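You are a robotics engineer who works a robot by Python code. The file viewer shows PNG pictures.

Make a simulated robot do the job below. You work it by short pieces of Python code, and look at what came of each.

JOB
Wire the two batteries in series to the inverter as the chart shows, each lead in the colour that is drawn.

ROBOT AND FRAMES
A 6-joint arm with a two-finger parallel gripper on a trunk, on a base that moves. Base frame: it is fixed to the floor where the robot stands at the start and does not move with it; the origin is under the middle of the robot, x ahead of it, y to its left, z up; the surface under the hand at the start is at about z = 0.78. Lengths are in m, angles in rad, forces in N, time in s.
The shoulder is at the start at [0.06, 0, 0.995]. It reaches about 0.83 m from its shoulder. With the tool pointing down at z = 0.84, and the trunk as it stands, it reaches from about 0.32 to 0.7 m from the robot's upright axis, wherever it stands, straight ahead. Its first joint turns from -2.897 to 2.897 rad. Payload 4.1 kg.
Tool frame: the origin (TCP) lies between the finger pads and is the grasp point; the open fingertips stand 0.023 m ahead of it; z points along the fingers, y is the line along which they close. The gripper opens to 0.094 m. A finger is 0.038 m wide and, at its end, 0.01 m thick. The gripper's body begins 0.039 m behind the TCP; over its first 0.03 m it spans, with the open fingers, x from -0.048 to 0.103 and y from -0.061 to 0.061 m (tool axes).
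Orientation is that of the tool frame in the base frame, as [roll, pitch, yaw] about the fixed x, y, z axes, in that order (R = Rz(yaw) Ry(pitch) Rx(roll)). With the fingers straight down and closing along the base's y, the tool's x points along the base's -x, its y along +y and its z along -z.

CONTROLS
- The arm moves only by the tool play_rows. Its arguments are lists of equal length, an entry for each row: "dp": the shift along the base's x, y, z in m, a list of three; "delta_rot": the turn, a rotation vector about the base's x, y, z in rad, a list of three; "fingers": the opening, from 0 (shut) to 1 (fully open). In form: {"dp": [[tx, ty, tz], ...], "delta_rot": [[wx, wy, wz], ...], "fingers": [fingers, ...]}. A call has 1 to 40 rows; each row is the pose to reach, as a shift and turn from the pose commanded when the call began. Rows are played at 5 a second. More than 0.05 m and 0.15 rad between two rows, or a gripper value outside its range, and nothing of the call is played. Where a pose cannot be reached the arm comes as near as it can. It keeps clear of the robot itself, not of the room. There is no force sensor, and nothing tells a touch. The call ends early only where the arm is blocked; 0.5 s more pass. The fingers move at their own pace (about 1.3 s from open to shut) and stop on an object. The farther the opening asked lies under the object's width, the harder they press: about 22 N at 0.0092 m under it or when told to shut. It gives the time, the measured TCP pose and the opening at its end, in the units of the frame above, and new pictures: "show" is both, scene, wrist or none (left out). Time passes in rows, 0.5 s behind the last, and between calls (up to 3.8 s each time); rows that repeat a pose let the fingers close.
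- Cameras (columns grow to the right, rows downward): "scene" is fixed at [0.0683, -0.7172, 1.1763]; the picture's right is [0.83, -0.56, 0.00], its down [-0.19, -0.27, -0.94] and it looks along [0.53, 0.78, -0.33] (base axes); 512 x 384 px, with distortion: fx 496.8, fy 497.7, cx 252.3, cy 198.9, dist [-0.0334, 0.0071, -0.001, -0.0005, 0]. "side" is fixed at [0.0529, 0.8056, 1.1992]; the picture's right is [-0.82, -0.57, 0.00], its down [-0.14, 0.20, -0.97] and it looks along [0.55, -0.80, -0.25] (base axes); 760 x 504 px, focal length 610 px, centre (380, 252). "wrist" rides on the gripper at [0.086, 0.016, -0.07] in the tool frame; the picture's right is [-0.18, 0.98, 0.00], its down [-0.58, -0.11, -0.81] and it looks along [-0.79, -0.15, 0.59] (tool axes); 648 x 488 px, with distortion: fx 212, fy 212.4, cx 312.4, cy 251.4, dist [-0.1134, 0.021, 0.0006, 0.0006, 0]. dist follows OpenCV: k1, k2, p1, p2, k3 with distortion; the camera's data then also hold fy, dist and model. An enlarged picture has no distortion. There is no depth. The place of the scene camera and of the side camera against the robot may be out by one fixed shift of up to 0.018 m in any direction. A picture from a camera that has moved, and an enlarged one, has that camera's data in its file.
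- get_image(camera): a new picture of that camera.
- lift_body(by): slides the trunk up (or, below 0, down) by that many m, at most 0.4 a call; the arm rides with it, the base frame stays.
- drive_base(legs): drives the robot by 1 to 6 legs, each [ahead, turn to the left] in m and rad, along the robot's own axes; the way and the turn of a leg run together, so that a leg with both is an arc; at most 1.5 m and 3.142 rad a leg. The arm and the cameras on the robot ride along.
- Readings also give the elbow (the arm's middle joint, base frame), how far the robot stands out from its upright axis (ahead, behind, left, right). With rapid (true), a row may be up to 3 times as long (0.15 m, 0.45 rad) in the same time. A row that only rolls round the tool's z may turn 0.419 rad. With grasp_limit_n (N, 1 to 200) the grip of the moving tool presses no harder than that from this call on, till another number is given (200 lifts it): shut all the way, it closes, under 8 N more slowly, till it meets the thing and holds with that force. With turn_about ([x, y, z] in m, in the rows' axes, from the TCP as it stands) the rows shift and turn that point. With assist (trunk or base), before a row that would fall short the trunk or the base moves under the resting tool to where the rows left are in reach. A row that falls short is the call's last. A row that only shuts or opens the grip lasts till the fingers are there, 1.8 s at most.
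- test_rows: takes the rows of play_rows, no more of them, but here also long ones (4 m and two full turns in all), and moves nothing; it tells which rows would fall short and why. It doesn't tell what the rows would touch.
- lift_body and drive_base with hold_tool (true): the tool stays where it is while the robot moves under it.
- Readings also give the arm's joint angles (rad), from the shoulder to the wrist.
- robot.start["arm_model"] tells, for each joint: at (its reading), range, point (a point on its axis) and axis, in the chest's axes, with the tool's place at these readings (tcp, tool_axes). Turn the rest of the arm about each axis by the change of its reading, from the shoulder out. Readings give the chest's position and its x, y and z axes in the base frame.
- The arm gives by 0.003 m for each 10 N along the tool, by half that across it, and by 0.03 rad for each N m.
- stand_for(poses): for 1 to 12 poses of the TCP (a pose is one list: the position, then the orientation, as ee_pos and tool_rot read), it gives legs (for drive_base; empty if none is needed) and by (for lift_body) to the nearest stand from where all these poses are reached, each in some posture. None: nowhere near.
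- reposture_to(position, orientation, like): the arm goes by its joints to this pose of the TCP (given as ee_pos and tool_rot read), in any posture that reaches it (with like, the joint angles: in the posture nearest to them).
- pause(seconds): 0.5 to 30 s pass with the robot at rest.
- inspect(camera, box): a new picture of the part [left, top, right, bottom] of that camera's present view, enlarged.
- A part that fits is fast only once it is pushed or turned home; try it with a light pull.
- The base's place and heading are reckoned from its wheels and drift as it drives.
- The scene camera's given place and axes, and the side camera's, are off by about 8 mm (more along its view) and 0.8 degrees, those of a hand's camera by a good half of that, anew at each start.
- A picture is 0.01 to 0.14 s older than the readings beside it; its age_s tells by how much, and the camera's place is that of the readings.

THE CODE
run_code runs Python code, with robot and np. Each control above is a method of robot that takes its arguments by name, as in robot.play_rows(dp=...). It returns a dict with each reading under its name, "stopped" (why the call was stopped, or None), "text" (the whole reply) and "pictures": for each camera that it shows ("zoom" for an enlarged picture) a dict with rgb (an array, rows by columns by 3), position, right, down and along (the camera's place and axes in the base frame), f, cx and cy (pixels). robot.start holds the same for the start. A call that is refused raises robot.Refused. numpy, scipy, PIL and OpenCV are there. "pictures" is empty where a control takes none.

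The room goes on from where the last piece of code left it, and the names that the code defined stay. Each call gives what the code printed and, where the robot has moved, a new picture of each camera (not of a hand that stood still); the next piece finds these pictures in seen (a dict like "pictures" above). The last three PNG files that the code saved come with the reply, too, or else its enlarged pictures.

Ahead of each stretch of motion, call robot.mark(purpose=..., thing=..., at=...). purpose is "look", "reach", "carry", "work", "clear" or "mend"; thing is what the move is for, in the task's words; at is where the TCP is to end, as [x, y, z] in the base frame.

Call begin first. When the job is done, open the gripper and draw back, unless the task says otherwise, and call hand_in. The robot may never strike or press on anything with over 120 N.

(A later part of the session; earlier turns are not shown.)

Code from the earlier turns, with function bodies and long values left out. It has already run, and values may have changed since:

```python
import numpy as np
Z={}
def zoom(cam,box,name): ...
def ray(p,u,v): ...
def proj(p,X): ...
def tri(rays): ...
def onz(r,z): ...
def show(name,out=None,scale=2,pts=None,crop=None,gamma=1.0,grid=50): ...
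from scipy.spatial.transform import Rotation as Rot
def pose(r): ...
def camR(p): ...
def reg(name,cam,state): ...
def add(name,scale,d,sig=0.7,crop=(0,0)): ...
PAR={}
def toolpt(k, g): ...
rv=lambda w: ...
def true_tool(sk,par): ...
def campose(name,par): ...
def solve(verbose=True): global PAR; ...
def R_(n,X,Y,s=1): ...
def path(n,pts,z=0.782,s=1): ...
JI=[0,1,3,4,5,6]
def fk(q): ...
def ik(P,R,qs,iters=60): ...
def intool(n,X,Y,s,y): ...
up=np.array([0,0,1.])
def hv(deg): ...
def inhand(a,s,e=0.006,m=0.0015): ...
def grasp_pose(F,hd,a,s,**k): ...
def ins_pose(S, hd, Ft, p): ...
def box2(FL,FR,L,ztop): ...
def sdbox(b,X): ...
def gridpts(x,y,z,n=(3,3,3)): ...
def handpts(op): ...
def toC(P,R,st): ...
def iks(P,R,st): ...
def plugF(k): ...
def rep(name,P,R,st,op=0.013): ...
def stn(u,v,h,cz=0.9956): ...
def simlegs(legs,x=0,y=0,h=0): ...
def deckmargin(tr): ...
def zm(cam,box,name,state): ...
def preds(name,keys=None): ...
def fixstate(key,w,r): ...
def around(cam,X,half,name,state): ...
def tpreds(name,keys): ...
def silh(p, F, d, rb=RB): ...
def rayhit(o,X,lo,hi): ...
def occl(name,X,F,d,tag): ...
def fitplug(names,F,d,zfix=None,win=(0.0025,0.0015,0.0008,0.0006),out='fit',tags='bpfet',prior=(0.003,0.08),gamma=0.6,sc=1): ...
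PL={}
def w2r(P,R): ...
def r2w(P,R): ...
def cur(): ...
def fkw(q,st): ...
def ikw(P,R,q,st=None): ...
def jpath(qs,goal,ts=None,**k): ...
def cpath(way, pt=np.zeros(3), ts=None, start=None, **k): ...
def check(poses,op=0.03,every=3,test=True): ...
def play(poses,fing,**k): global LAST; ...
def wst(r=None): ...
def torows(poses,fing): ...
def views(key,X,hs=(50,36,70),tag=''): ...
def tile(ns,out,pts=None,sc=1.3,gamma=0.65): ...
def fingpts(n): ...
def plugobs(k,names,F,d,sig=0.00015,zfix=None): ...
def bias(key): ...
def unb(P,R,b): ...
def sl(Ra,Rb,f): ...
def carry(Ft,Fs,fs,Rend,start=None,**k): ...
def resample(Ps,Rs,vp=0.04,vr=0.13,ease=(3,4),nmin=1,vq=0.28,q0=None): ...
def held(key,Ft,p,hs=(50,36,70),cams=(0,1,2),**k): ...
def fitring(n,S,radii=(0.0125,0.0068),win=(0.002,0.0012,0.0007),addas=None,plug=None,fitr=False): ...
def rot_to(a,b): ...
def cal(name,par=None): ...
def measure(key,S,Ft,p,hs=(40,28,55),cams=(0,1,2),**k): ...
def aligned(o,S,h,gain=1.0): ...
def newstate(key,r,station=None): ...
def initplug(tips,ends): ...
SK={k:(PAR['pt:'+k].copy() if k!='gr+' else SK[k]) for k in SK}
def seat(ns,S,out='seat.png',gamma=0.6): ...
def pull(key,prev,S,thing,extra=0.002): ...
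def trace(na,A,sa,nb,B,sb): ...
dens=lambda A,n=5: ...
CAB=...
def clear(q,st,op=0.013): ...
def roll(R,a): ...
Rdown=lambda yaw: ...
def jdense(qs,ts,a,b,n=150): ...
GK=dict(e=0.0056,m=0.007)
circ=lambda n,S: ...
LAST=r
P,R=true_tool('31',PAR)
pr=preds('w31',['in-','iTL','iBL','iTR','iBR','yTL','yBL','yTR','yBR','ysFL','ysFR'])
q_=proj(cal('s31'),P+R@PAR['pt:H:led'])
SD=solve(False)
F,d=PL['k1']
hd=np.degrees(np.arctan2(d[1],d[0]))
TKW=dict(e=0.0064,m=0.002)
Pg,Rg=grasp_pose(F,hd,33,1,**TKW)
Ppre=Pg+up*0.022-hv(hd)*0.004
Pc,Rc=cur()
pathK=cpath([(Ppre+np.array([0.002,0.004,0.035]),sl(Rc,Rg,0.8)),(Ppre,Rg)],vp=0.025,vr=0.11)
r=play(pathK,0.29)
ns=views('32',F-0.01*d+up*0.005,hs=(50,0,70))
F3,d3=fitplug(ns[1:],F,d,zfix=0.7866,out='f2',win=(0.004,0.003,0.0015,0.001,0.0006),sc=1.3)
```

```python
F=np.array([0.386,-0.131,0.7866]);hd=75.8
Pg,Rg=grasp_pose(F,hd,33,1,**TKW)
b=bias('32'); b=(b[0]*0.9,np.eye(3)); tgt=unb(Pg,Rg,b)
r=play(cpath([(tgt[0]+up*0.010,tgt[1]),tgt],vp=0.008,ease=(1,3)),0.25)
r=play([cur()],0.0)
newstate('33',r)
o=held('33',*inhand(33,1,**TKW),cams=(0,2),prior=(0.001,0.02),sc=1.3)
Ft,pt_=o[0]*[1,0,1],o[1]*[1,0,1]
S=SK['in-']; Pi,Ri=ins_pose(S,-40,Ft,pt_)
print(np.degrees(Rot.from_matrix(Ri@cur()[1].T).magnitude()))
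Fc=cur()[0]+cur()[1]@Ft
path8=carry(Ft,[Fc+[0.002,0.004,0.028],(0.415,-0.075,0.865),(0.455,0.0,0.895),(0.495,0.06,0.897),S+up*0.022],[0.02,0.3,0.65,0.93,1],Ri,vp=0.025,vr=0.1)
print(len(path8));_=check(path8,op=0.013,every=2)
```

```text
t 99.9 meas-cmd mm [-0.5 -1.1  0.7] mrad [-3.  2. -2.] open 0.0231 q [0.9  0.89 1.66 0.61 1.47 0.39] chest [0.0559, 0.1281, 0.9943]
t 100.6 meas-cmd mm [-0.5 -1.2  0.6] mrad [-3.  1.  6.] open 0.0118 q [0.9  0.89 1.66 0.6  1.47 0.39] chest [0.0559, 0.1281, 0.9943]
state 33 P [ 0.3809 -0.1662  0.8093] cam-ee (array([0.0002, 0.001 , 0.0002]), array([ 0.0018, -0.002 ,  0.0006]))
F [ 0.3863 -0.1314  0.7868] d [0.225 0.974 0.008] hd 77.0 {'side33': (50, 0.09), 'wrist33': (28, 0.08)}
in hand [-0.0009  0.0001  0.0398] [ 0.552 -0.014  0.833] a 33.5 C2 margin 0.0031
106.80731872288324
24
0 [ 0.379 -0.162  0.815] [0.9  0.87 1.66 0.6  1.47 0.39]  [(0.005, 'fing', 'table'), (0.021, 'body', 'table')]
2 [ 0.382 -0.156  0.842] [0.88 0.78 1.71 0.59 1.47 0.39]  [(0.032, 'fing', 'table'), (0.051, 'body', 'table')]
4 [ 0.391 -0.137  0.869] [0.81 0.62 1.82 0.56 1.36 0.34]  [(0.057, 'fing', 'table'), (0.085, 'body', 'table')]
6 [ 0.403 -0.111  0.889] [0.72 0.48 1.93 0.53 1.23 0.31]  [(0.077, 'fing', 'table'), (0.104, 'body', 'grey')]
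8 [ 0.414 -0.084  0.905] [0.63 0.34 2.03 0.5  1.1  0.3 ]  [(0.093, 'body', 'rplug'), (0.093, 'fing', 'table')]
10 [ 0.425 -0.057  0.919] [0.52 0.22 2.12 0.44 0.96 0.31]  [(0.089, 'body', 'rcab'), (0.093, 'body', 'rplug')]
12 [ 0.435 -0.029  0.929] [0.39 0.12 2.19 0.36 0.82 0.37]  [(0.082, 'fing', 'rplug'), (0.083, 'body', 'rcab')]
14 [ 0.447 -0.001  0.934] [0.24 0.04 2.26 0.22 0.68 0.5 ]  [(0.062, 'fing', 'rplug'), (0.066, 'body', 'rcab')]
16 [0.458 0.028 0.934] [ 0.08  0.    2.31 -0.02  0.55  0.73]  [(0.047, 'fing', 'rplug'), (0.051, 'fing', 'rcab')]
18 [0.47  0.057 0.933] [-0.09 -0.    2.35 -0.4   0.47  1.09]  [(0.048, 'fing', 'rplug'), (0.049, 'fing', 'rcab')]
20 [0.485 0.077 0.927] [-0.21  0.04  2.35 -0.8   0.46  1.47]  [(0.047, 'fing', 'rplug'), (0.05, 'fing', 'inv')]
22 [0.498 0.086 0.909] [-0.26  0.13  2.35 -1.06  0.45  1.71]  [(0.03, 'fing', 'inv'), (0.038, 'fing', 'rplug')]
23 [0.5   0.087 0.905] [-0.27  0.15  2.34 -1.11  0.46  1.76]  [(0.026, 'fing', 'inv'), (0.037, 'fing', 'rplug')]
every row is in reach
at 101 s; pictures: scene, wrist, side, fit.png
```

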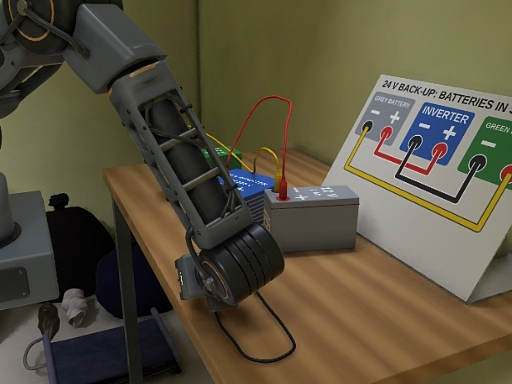

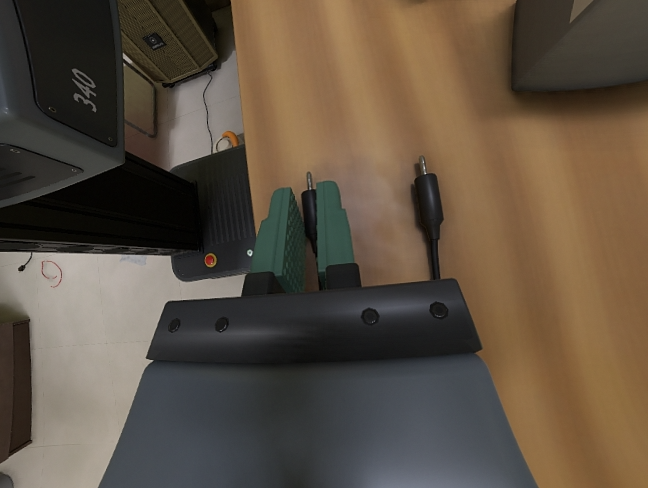

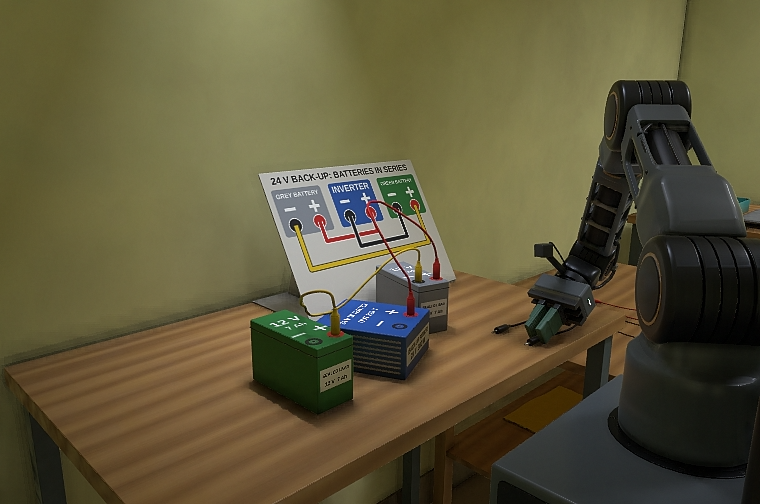

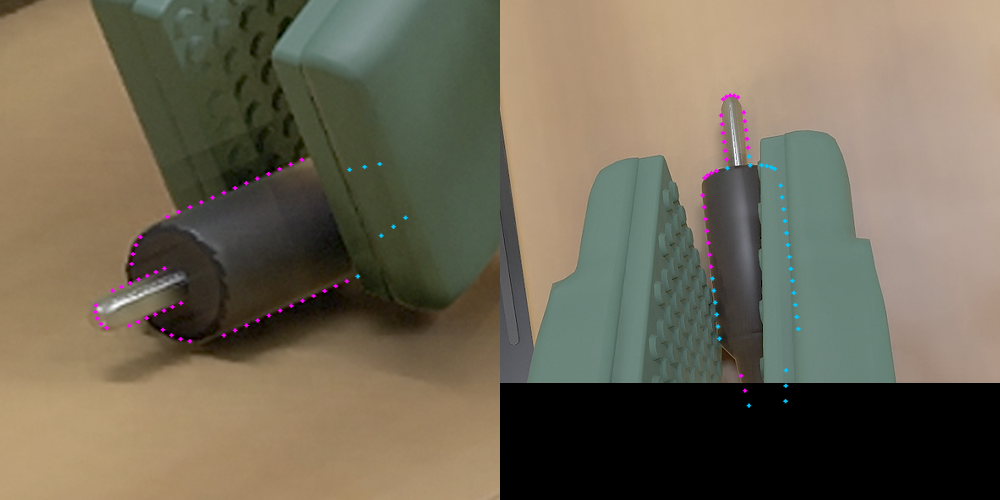

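```python
robot.mark(purpose='carry',thing='black lead, first plug to inverter -',at=Pi.round(3).tolist())
r=play(path8,0.0)
newstate('34',r)
o=measure('34',S,Ft,pt_,sc=1.4,win=(0.003,0.002,0.0012,0.0008,0.0006))
```

```text
t 105.9 meas-cmd mm [-0.  -0.4  0.4] mrad [ 2.  0. -3.] open 0.0118 q [-0.27  0.14  2.35 -1.11  0.46  1.77] chest [0.0559, 0.1282, 0.9943]
state 34 P [0.5029 0.0837 0.9055] cam-ee (array([0.0002, 0.0002, 0.0006]), array([-0.0015, -0.0031,  0.0015]))
ring side34  [0.5174 0.0727 0.85  ] 96 med px 0.25 
ring scene34  [0.5172 0.0716 0.85  ] 96 med px 0.20 
ring wrist34  [0.5175 0.0717 0.85  ] 84 med px 0.33 
F [0.519  0.0716 0.8721] d [ 0.001 -0.009 -1.   ] hd -84.8 {'side34': (14, 0.17), 'scene34': (48, 0.15), 'wrist34': (26, 0.09)}
in hand [-0.0016  0.0005  0.0411] [ 0.547 -0.008  0.837] a 33.2 C2 margin 0.0039
tip - socket mm [ 1.4 -0.9  8.1] face [ 1.3 -0.8 22.1] tilt deg 0.5
   side34 offs [-0.  -0.1  0.1]
   scene34 offs [0.  0.1 0.2]
   wrist34 offs [ 0.3  0.4 -0.2]
at 106 s; pictures: scene, wrist, side, fit.png
```

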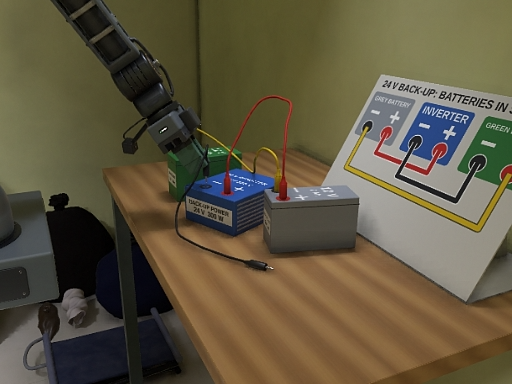

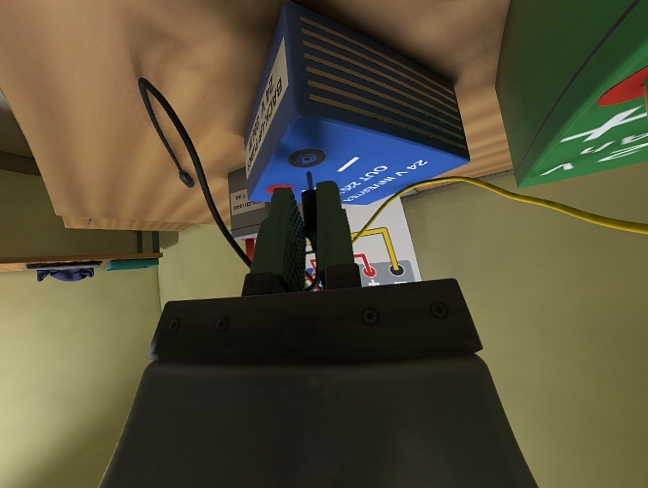

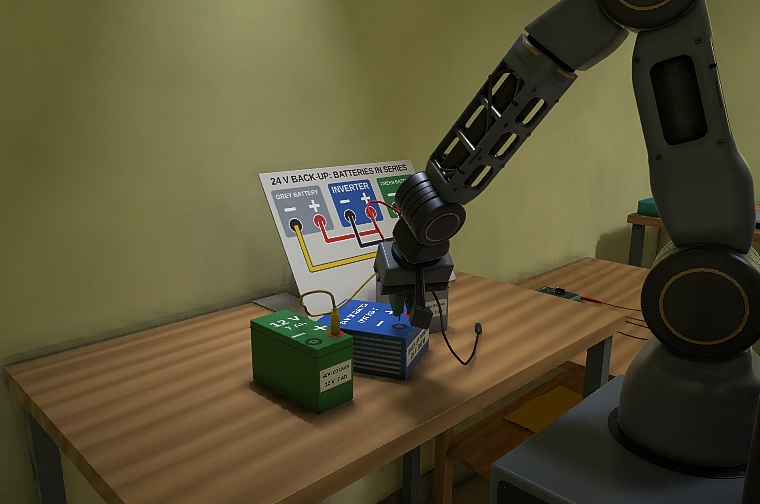

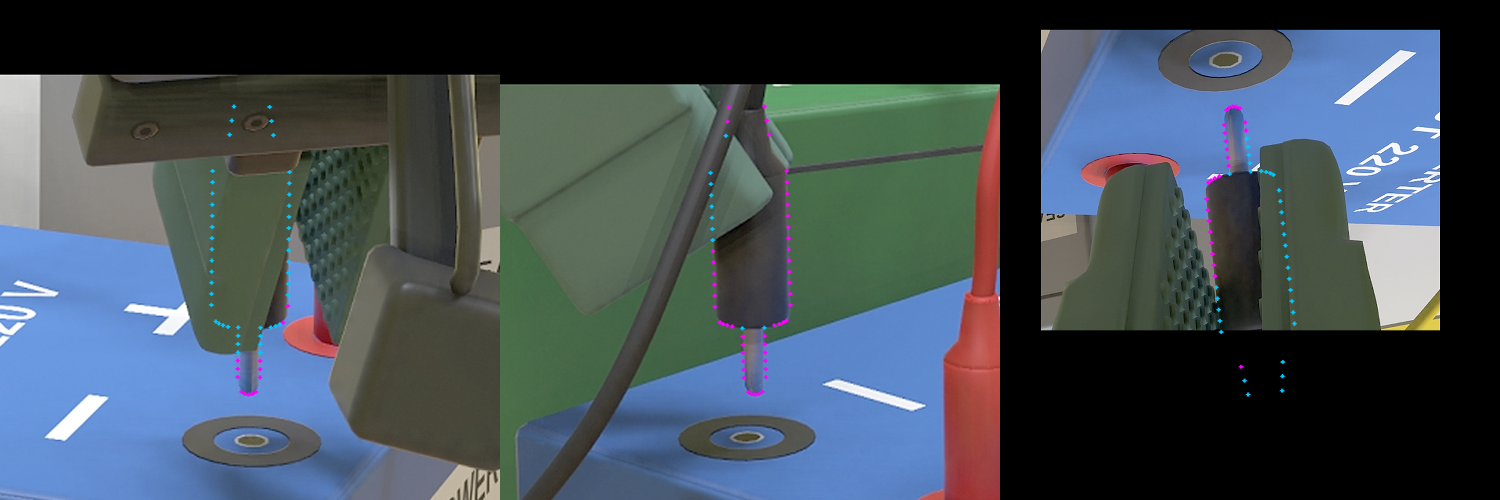

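```python
robot.mark(purpose='work',thing='press black plug into inverter -',at=Pi.round(3).tolist())
r=play([aligned(o,S,h,gain=0) for h in(0.0055,0.003,0.0008,-0.0015,-0.004,-0.006)],0.0)
newstate('35',r)
o2=measure('35',S,o[0],o[1],sc=1.2,tags='bft',prior=(0.002,0.02))
```

```text
t 107.4 meas-cmd mm [0.3 0.7 2.8] mrad [-3. -5. -2.] open 0.0118 q [-0.28  0.18  2.36 -1.2   0.44  1.87] chest [0.0557, 0.1282, 0.9944]
state 35 P [0.5021 0.085  0.8934] cam-ee (array([ 0.0006, -0.0011, -0.0002]), array([-0.0003,  0.0009, -0.0007]))
ring side35  [0.5175 0.0727 0.85  ] 77 med px 0.31 
ring scene35  [0.5172 0.0715 0.85  ] 91 med px 0.28 
ring wrist35  [0.5193 0.0705 0.85  ] 74 med px 0.32 
F [0.5179 0.0723 0.8596] d [ 0.008 -0.012 -1.   ] hd -55.7 {'side35': (4, 0.03), 'scene35': (32, 0.13), 'wrist35': (11, 0.01)}
in hand [-0.0012 -0.0001  0.0416] [ 0.545 -0.004  0.839] a 33.0 C2 margin 0.0046
tip - socket mm [ 0.4 -0.2 -4.5] face [ 0.2 -0.   9.5] tilt deg 0.9
   side35 offs [-0.1 -0.1  0.1]
   scene35 offs [0.  0.1 0.3]
   wrist35 offs [-0.3  0.2 -0.9]
at 107 s; pictures: scene, wrist, side, fit.png
```

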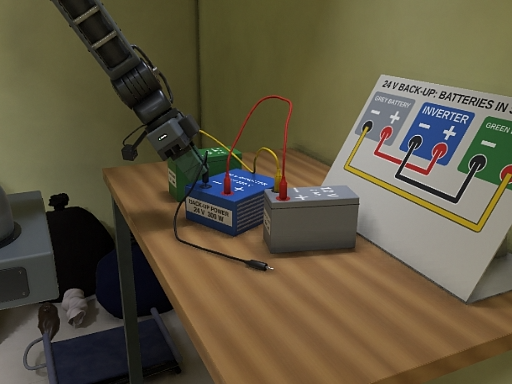

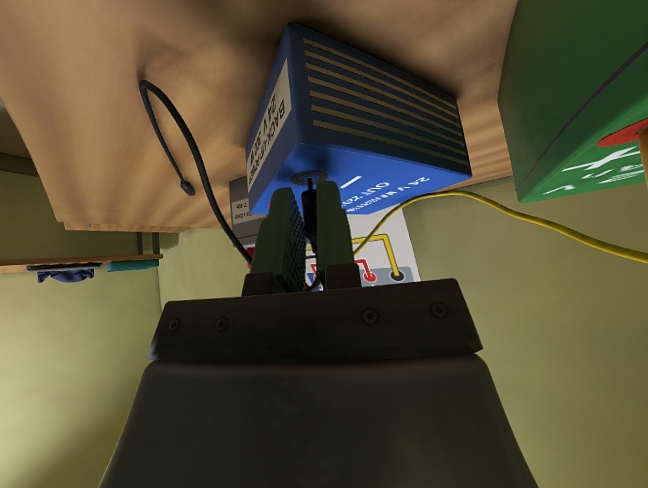

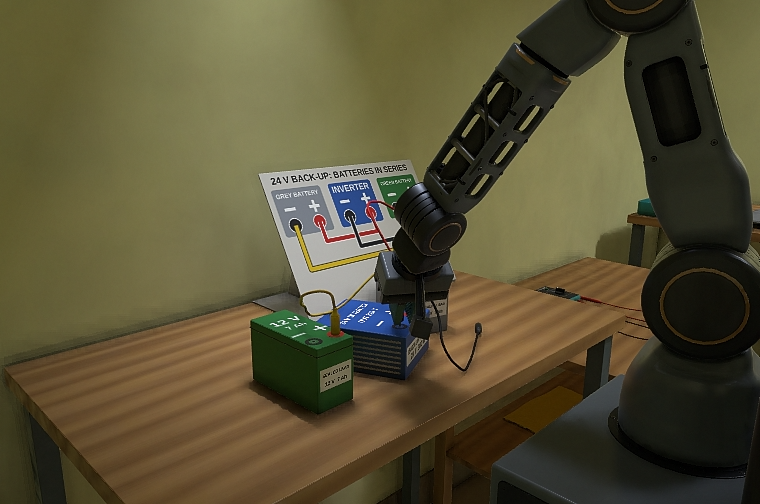

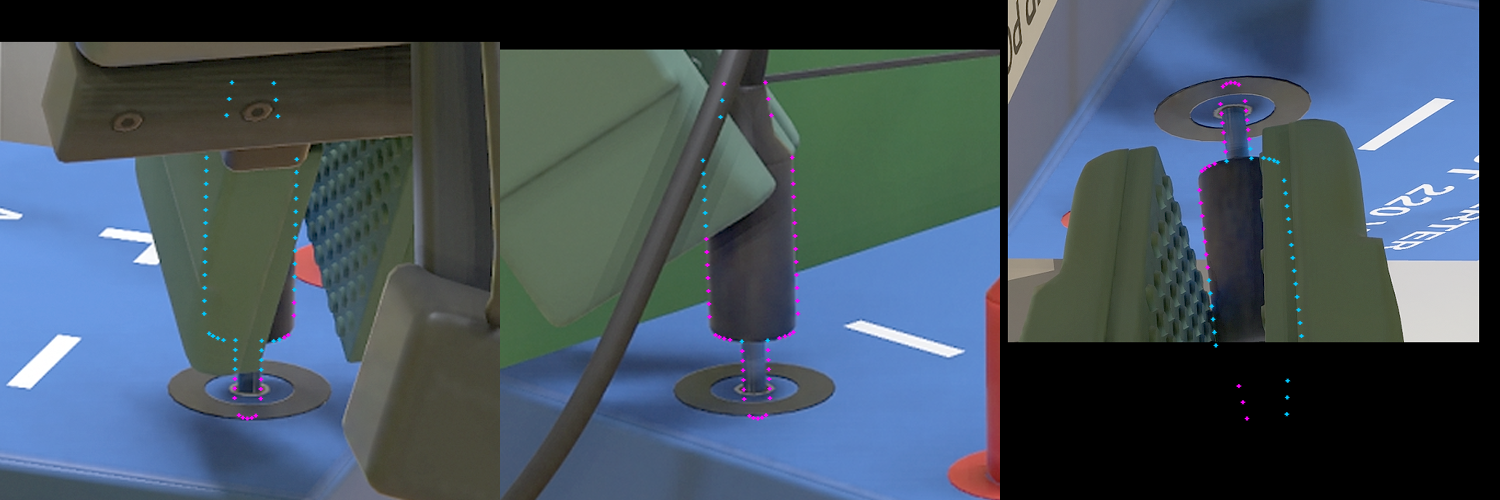

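```python
r=play([aligned(o,S,h,gain=0) for h in(-0.009,-0.012,-0.015,-0.0178,-0.019)],0.0)
newstate('36',r)
views('36',S+up*0.017,hs=(40,28,0)); seat(['side36','scene36'],S)
```

```text
t 108.6 meas-cmd mm [0.9 0.7 6.4] mrad [ -7. -10.  -4.] open 0.0118 q [-0.28  0.21  2.37 -1.28  0.44  1.97] chest [0.0553, 0.1282, 0.9944]
state 36 P [0.5019 0.0851 0.8835] cam-ee (array([-0.0009, -0.001 , -0.0011]), array([0.002 , 0.0003, 0.0001]))
at 109 s; pictures: scene, wrist, side, seat.png
```

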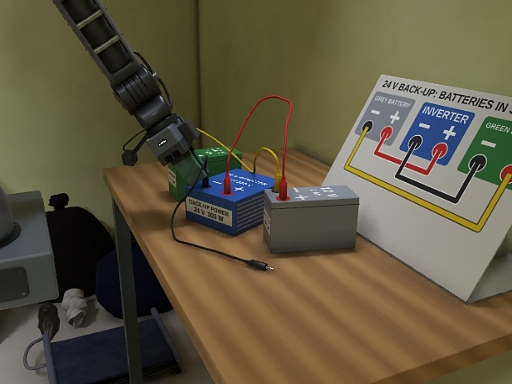

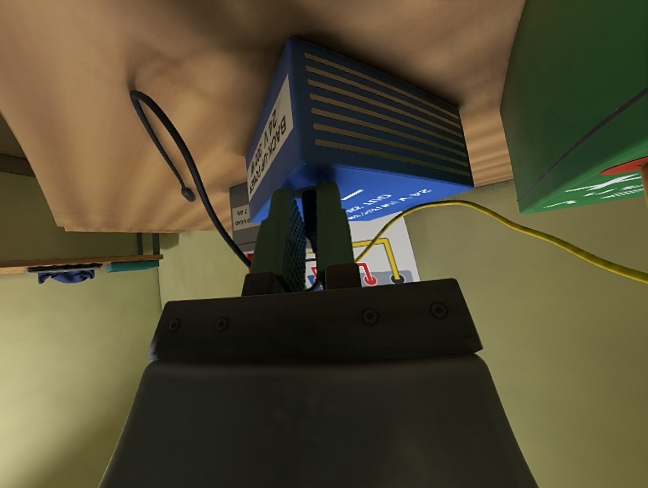

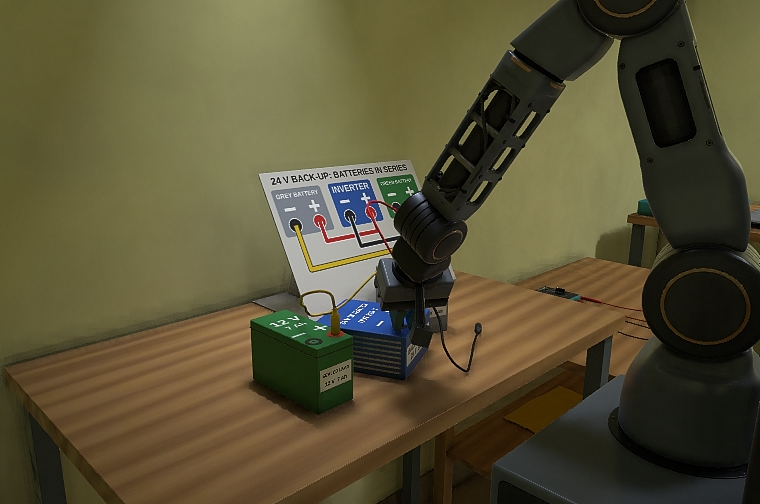

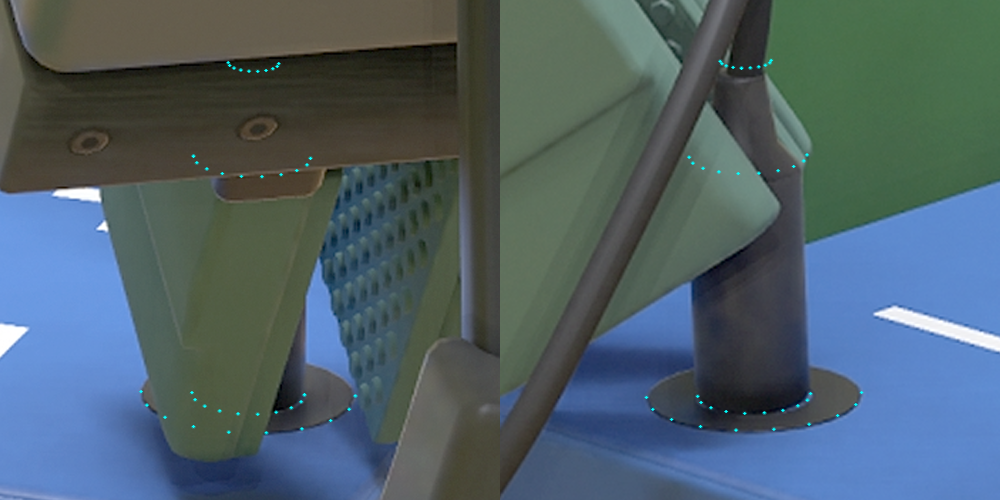

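```python
robot.mark(purpose='work',thing='light pull on black plug in inverter -',at=aligned(o,S,-0.0124,gain=0)[0].round(3).tolist())
r=play([aligned(o,S,h,gain=0) for h in(-0.0158,-0.0135,-0.0124)],0.0)
newstate('37',r)
views('37',S+up*0.017,hs=(40,28,0)); seat(['scene36','scene37'],S)
zm('side',[448,310,508,350],'k37s','37'); zm('scene',[232,243,288,285],'k37c','37')
show('k37s','a1.png',1,gamma=0.7); show('k37c','a2.png',1.5,gamma=0.7)
```

```text
t 109.5 meas-cmd mm [1.3 0.2 0.2] mrad [ 5.  3. -2.] open 0.0118 q [-0.27  0.2   2.36 -1.24  0.43  1.92] chest [0.0569, 0.1275, 0.9945]
state 37 P [0.5027 0.0845 0.8845] cam-ee (array([-0.0002, -0.0012, -0.0001]), array([-0.0012, -0.0014, -0.0005]))
at 109 s; pictures: scene, wrist, side, seat.png, a1.png, a2.png
```

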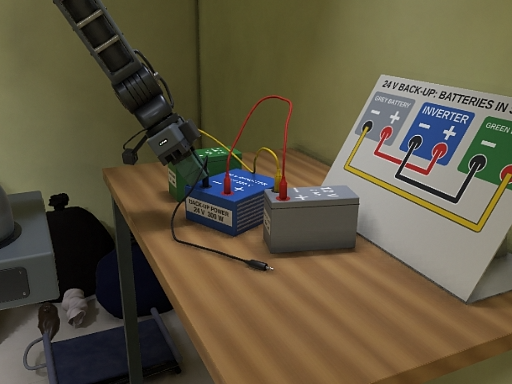

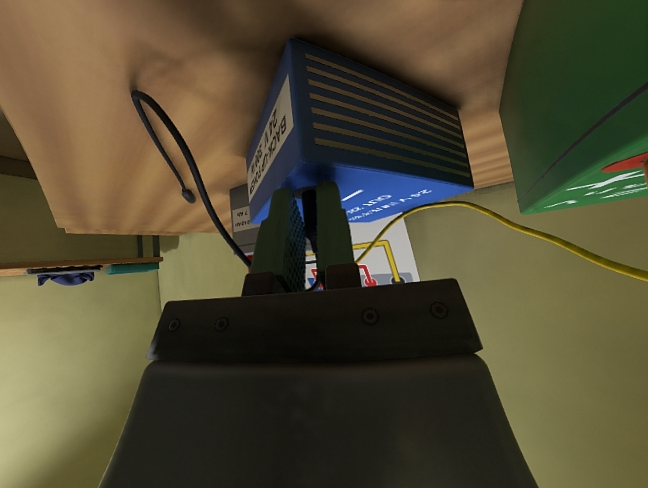

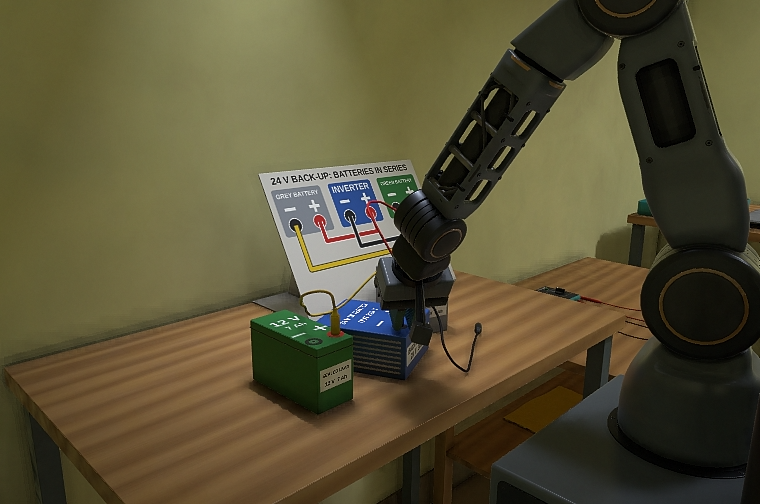

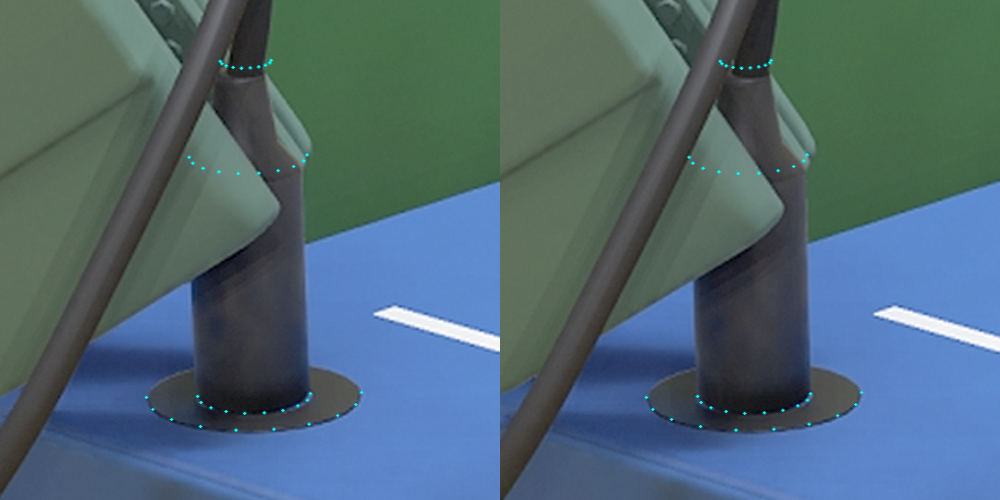

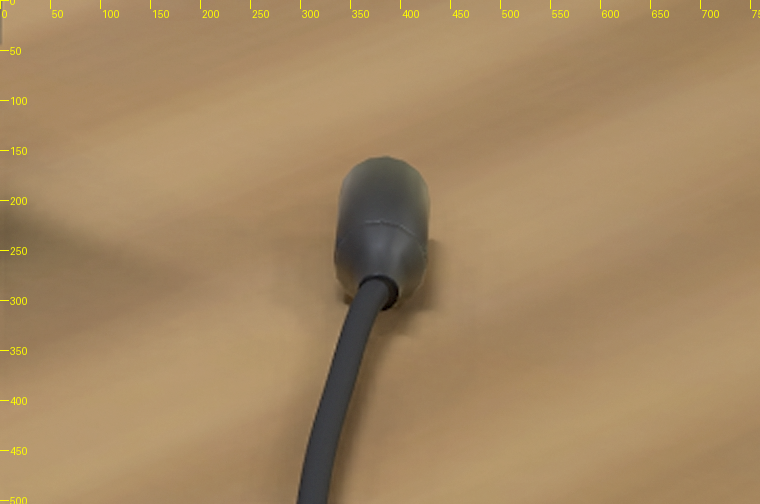

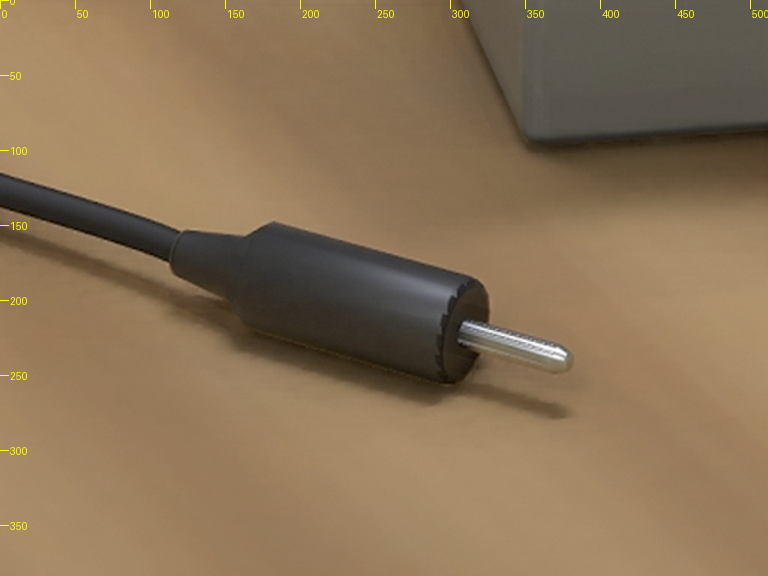

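```python
F,d=initplug([R_('k37c',574,362,1.5)],[R_('k37c',175,252,1.5)])
F,d=fitplug(['k37s','k37c'],F,d,win=(0.003,0.002,0.001,0.0006)); PL['k2']=(F,d); hd=np.degrees(np.arctan2(d[1],d[0]))
Z['S37']=robot.get_image(camera='side')['pictures']['side']; reg('S37','side','37'); Z['C37']=robot.get_image(camera='scene')['pictures']['scene']; reg('C37','scene','37')
KC=trace('C37',[(195,175),(187,195),(177,210),(173,228),(178,239),(200,247),(230,257)],1,'W37',[(255,268),(232,240),(205,190),(180,138),(155,105),(135,92),(137,106),(160,150),(183,187)],1); print(KC.round(3))
CAB['kcab']=dens(np.vstack([S+up*0.039,S+[-0.005,-0.008,0.056],KC]),5); CAB['kplug']=np.linspace(S,S+up*0.039,6)
st=wst()
for nm,(P_,R__) in(('tilt',grasp_pose(F,hd,33,1,**TKW)),('vert',grasp_pose(F,hd,90,-1,**GK))):
    s=iks(P_,R__,st); print(nm,[q[JI].round(2).tolist() for q in s],clear(s[0],st,0.024)[:5] if s else '')
for h in(-30,-45,-60):
    for nm,ih in(('tilt',inhand(33,1)),('hor',inhand(90,-1,**GK))):
        P_,R__=ins_pose(SK['gr-'],h,*ih); s=iks(P_,R__,st); print(nm,h,[q[JI].round(2).tolist() for q in s])
```

```text
len 0.0524
F [ 0.4927 -0.154   0.7856] d [ 0.402 -0.915  0.025] hd -66.3 {'k37s': (38, 0.12), 'k37c': (52, 0.17)}
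[[ 0.482  0.047  0.886]
 [ 0.464  0.045  0.852]
 [ 0.447  0.055  0.823]
 [ 0.431  0.042  0.796]
 [ 0.428  0.018  0.785]
 [ 0.453 -0.015  0.775]
 [ 0.466 -0.091  0.784]]
tilt [[0.16, 0.64, 2.28, -2.19, 0.85, -0.22], [0.16, 0.64, 2.28, 0.95, -0.85, 2.92]] [(-0.001, 'fing', 'table'), (0.014, 'body', 'table'), (0.015, 'body', 'kcab'), (0.02, 'fing', 'kcab'), (0.025, 'body', 'grey')]
vert [[0.42, 0.63, 1.86, -0.0, 0.65, 0.56]] [(-0.0, 'fing', 'table'), (0.007, 'body', 'grey'), (0.021, 'body', 'rplug'), (0.024, 'fing', 'kcab'), (0.026, 'wrist', 'grey')]
tilt -30 [[-0.67, 0.29, 2.13, -0.94, 0.61, 1.78], [-0.67, 0.29, 2.13, 2.2, -0.61, -1.36]]
hor -30 [[-0.86, 0.67, 2.22, -1.93, 1.48, -0.24], [-0.86, 0.67, 2.22, 1.22, -1.48, 2.91]]
tilt -45 [[-0.7, 0.36, 2.02, -0.84, 0.79, 1.93], [-0.7, 0.36, 2.02, 2.3, -0.79, -1.21]]
hor -45 [[-0.89, 0.73, 2.04, -1.64, 1.54, -0.36], [-0.89, 0.73, 2.04, 1.5, -1.54, 2.78]]
tilt -60 [[-0.71, 0.44, 1.9, -0.73, 0.95, 2.06], [-0.71, 0.44, 1.9, 2.41, -0.95, -1.08]]
hor -60 [[-0.88, 0.82, 1.84, -1.41, 1.66, -0.48], [-0.88, 0.82, 1.84, 1.73, -1.66, 2.67]]
at 109 s; pictures: fit.png
```

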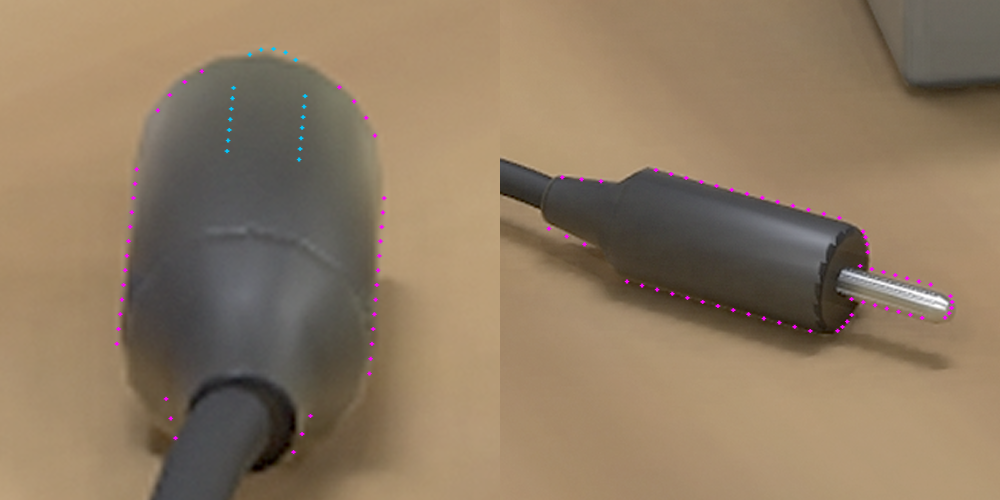

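```python
F=F.copy();F[2]=0.7866
TKW=dict(e=0.0064,m=0.001)
Pg,Rg=grasp_pose(F,hd,33,1,**TKW); Ppre=Pg+up*0.024-hv(hd)*0.003
Pc,Rc=cur(); hb=-hv(-40); P1_=Pc+hb*0.016+up*0.016; P2_=Pc+hb*0.032+up*0.055
ret=cpath([(P1_,Rc),(P2_,Rc)],vp=0.02,ease=(2,0))
qa=ikw(P2_,Rc,LAST['joint angles']); qb=ikw(Ppre,Rg,[0.16,0.64,0,2.28,-2.19,0.85,-0.22]); print(qa.round(2),qb.round(2))
def slq(f):
    return fkw(qa+(qb-qa)*f,wst())[1]
way=[(np.array([0.45,0.06,0.965]),slq(0.25)),(np.array([0.45,-0.03,0.955]),slq(0.55)),(np.array([0.465,-0.10,0.905]),slq(0.85)),(Ppre+np.array([-0.002,0.002,0.025]),slq(0.97)),(Ppre,Rg)]
pathK=cpath(way,start=(P2_,Rc),vp=0.035,vr=0.125,ease=(0,3),q0=qa); print(len(pathK))
_=check(ret+pathK,op=0.026,every=2)
```

```text
[-0.35 -0.01  0.    2.39 -0.93  0.56  1.64] [ 0.16  0.55  0.    2.3  -2.14  0.82 -0.29]
25
0 [0.496 0.091 0.888] [-0.29  0.18  2.37 -1.22  0.44  1.9 ]  [(0.004, 'fing', 'kcab'), (0.007, 'fing', 'kplug')]
2 [0.483 0.101 0.909] [-0.33  0.09  2.4  -1.09  0.49  1.8 ]  [(0.011, 'fing', 'kcab'), (0.017, 'fing', 'kplug')]
4 [0.474 0.108 0.939] [-0.35 -0.01  2.39 -0.93  0.56  1.64]  [(0.036, 'fing', 'kcab'), (0.045, 'fing', 'kplug')]
6 [0.463 0.094 0.952] [-0.34 -0.05  2.4  -0.91  0.64  1.37]  [(0.045, 'fing', 'kcab'), (0.053, 'fing', 'kplug')]
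8 [0.453 0.077 0.962] [-0.33 -0.09  2.42 -0.95  0.7   1.14]  [(0.048, 'fing', 'kcab'), (0.058, 'fing', 'kplug')]
10 [0.45  0.059 0.965] [-0.3  -0.09  2.43 -1.02  0.74  0.94]  [(0.048, 'fing', 'kcab'), (0.06, 'fing', 'kplug')]
12 [0.45  0.035 0.964] [-0.24 -0.07  2.42 -1.08  0.74  0.71]  [(0.046, 'fing', 'kcab'), (0.064, 'fing', 'kplug')]
14 [0.45  0.008 0.961] [-0.17 -0.04  2.43 -1.17  0.74  0.51]  [(0.053, 'fing', 'kcab'), (0.068, 'fing', 'rplug')]
16 [ 0.45  -0.018  0.957] [-0.1  -0.01  2.43 -1.29  0.72  0.34]  [(0.066, 'fing', 'kcab'), (0.071, 'body', 'kcab')]
18 [ 0.451 -0.041  0.952] [-0.04  0.03  2.43 -1.41  0.71  0.17]  [(0.067, 'body', 'kcab'), (0.068, 'body', 'rcab')]
20 [ 0.454 -0.063  0.94 ] [ 0.02  0.09  2.42 -1.54  0.7   0.03]  [(0.066, 'body', 'rcab'), (0.068, 'body', 'kcab')]
22 [ 0.459 -0.083  0.924] [ 0.07  0.18  2.4  -1.69  0.7  -0.08]  [(0.06, 'fing', 'grey'), (0.062, 'fing', 'rplug')]
24 [ 0.465 -0.1    0.905] [ 0.11  0.27  2.38 -1.85  0.72 -0.18]  [(0.042, 'fing', 'grey'), (0.056, 'fing', 'rplug')]
26 [ 0.474 -0.118  0.873] [ 0.15  0.4   2.34 -2.01  0.76 -0.27]  [(0.033, 'fing', 'grey'), (0.044, 'body', 'inv')]
28 [ 0.479 -0.123  0.841] [ 0.16  0.52  2.31 -2.12  0.8  -0.29]  [(0.029, 'fing', 'grey'), (0.03, 'body', 'grey')]
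29 [ 0.479 -0.123  0.833] [ 0.16  0.55  2.3  -2.14  0.82 -0.29]  [(0.024, 'fing', 'table'), (0.027, 'body', 'grey')]
every row is in reach
at 109 s; pictures: scene, wrist, side
```

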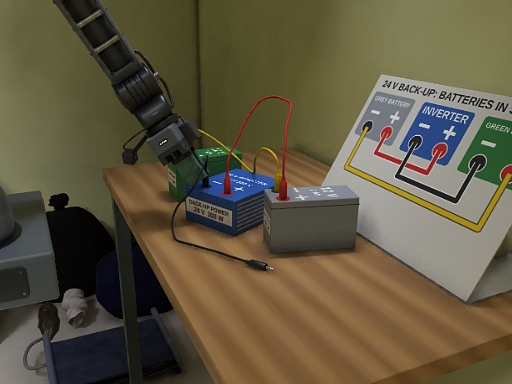

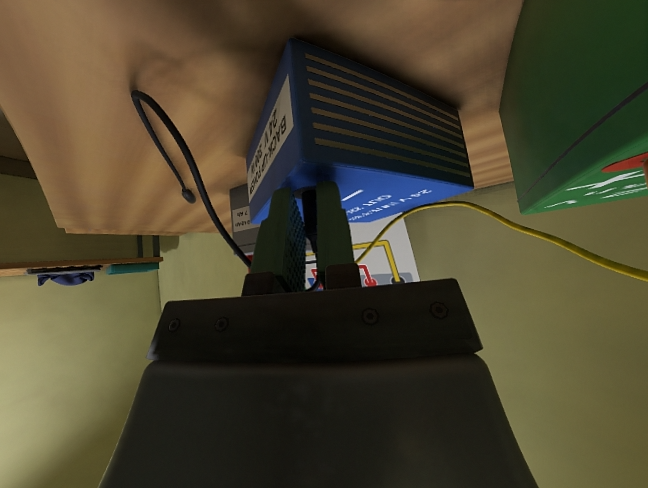

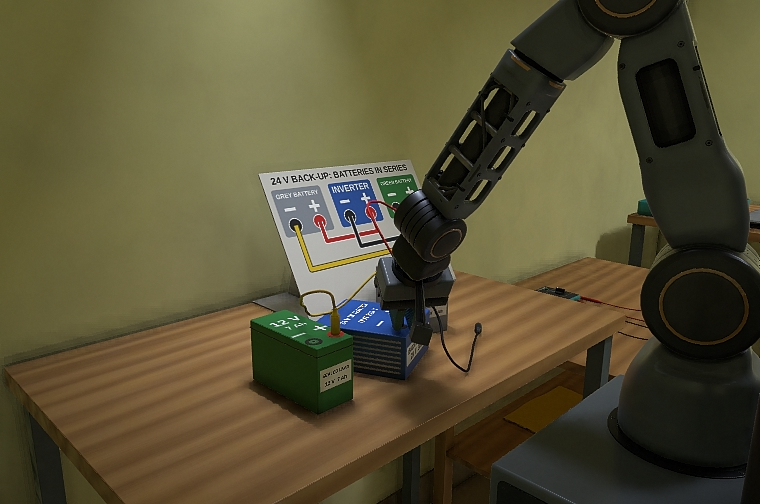

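```python
robot.mark(purpose='clear',thing='black plug in inverter -',at=P2_.round(3).tolist())
r=play([cur()]+ret,0.27)
newstate('38',r)
ns=views('38',F,hs=(30,28,0)); F2,d2=fitplug(ns,*PL['k2'],win=(0.003,0.002,0.001,0.0006))
```

```text
t 111.6 meas-cmd mm [-0.5  1.1  0.1] mrad [ 5.  3. -2.] open 0.0259 q [-0.35 -0.01  2.4  -0.92  0.56  1.63] chest [0.0566, 0.1276, 0.9947]
state 38 P [0.4761 0.1058 0.9401] cam-ee (array([-0.0008, -0.0015,  0.0014]), array([-0.0006, -0.0003, -0.0005]))
F [ 0.4926 -0.1539  0.7856] d [ 0.397 -0.918  0.025] hd -66.6 {'side38': (39, 0.14), 'scene38': (53, 0.17)}
at 112 s; pictures: scene, wrist, side, fit.png
```

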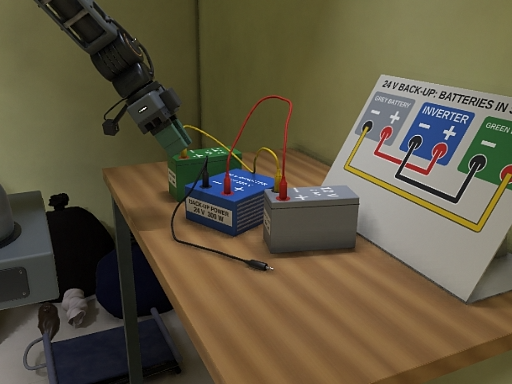

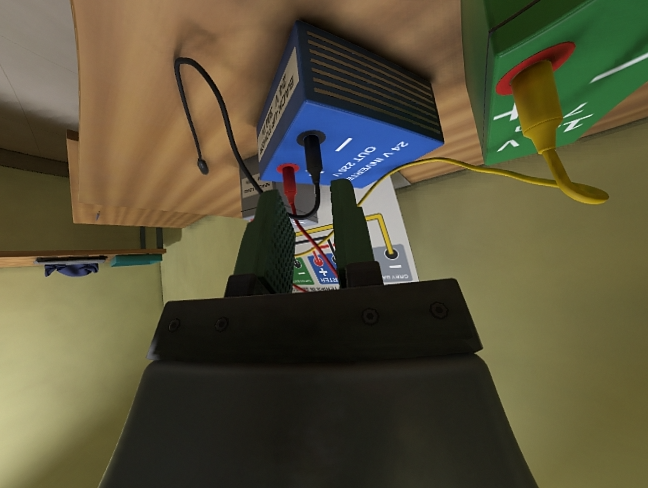

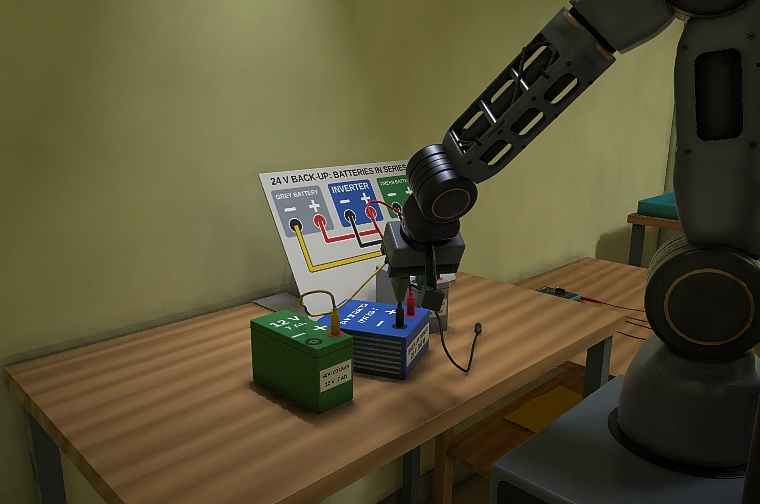

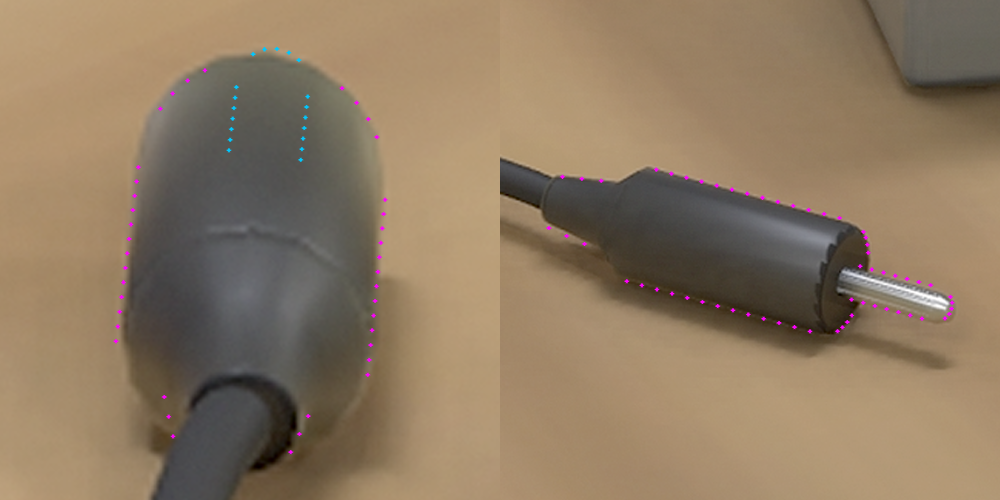

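```python
pathK=cpath(way,vp=0.035,vr=0.12,ease=(1,3))
robot.mark(purpose='reach',thing='black lead, second plug',at=Pg.round(3).tolist())
r=play(pathK,0.28)
newstate('39',r)
ns=views('39',F-0.01*d+up*0.005,hs=(0,32,70))
F3,d3=fitplug(ns[1:],F,d,zfix=0.7866,out='f2',win=(0.004,0.003,0.0015,0.001,0.0006),sc=1.3)
F4,d4=fitplug(ns,F3,d3,sc=1.3)
print(bias('39')[0])
show(ns[0],'a1.png',2,pts=fingpts(ns[0])[:8],gamma=0.7)
```

```text
t 117.3 meas-cmd mm [-0.5 -0.7  0.4] mrad [-6. -5.  0.] open 0.0259 q [ 0.16  0.55  2.31 -2.15  0.83 -0.28] chest [0.0564, 0.1276, 0.9947]
state 39 P [ 0.4814 -0.1266  0.8333] cam-ee (array([0.0003, 0.0004, 0.0005]), array([0.0003, 0.0008, 0.0025]))
F [ 0.4917 -0.1538  0.7866] d [ 0.415 -0.909  0.022] hd -65.5 {'wrist39': (57, 0.18)}
F [ 0.492  -0.1542  0.7855] d [ 0.413 -0.911 -0.005] hd -65.6 {'scene39': (56, 0.3), 'wrist39': (57, 0.18)}
[-0.00035119 -0.00046438  0.00067356]
at 117 s; pictures: scene, wrist, side, f2.png, fit.png, a1.png
```

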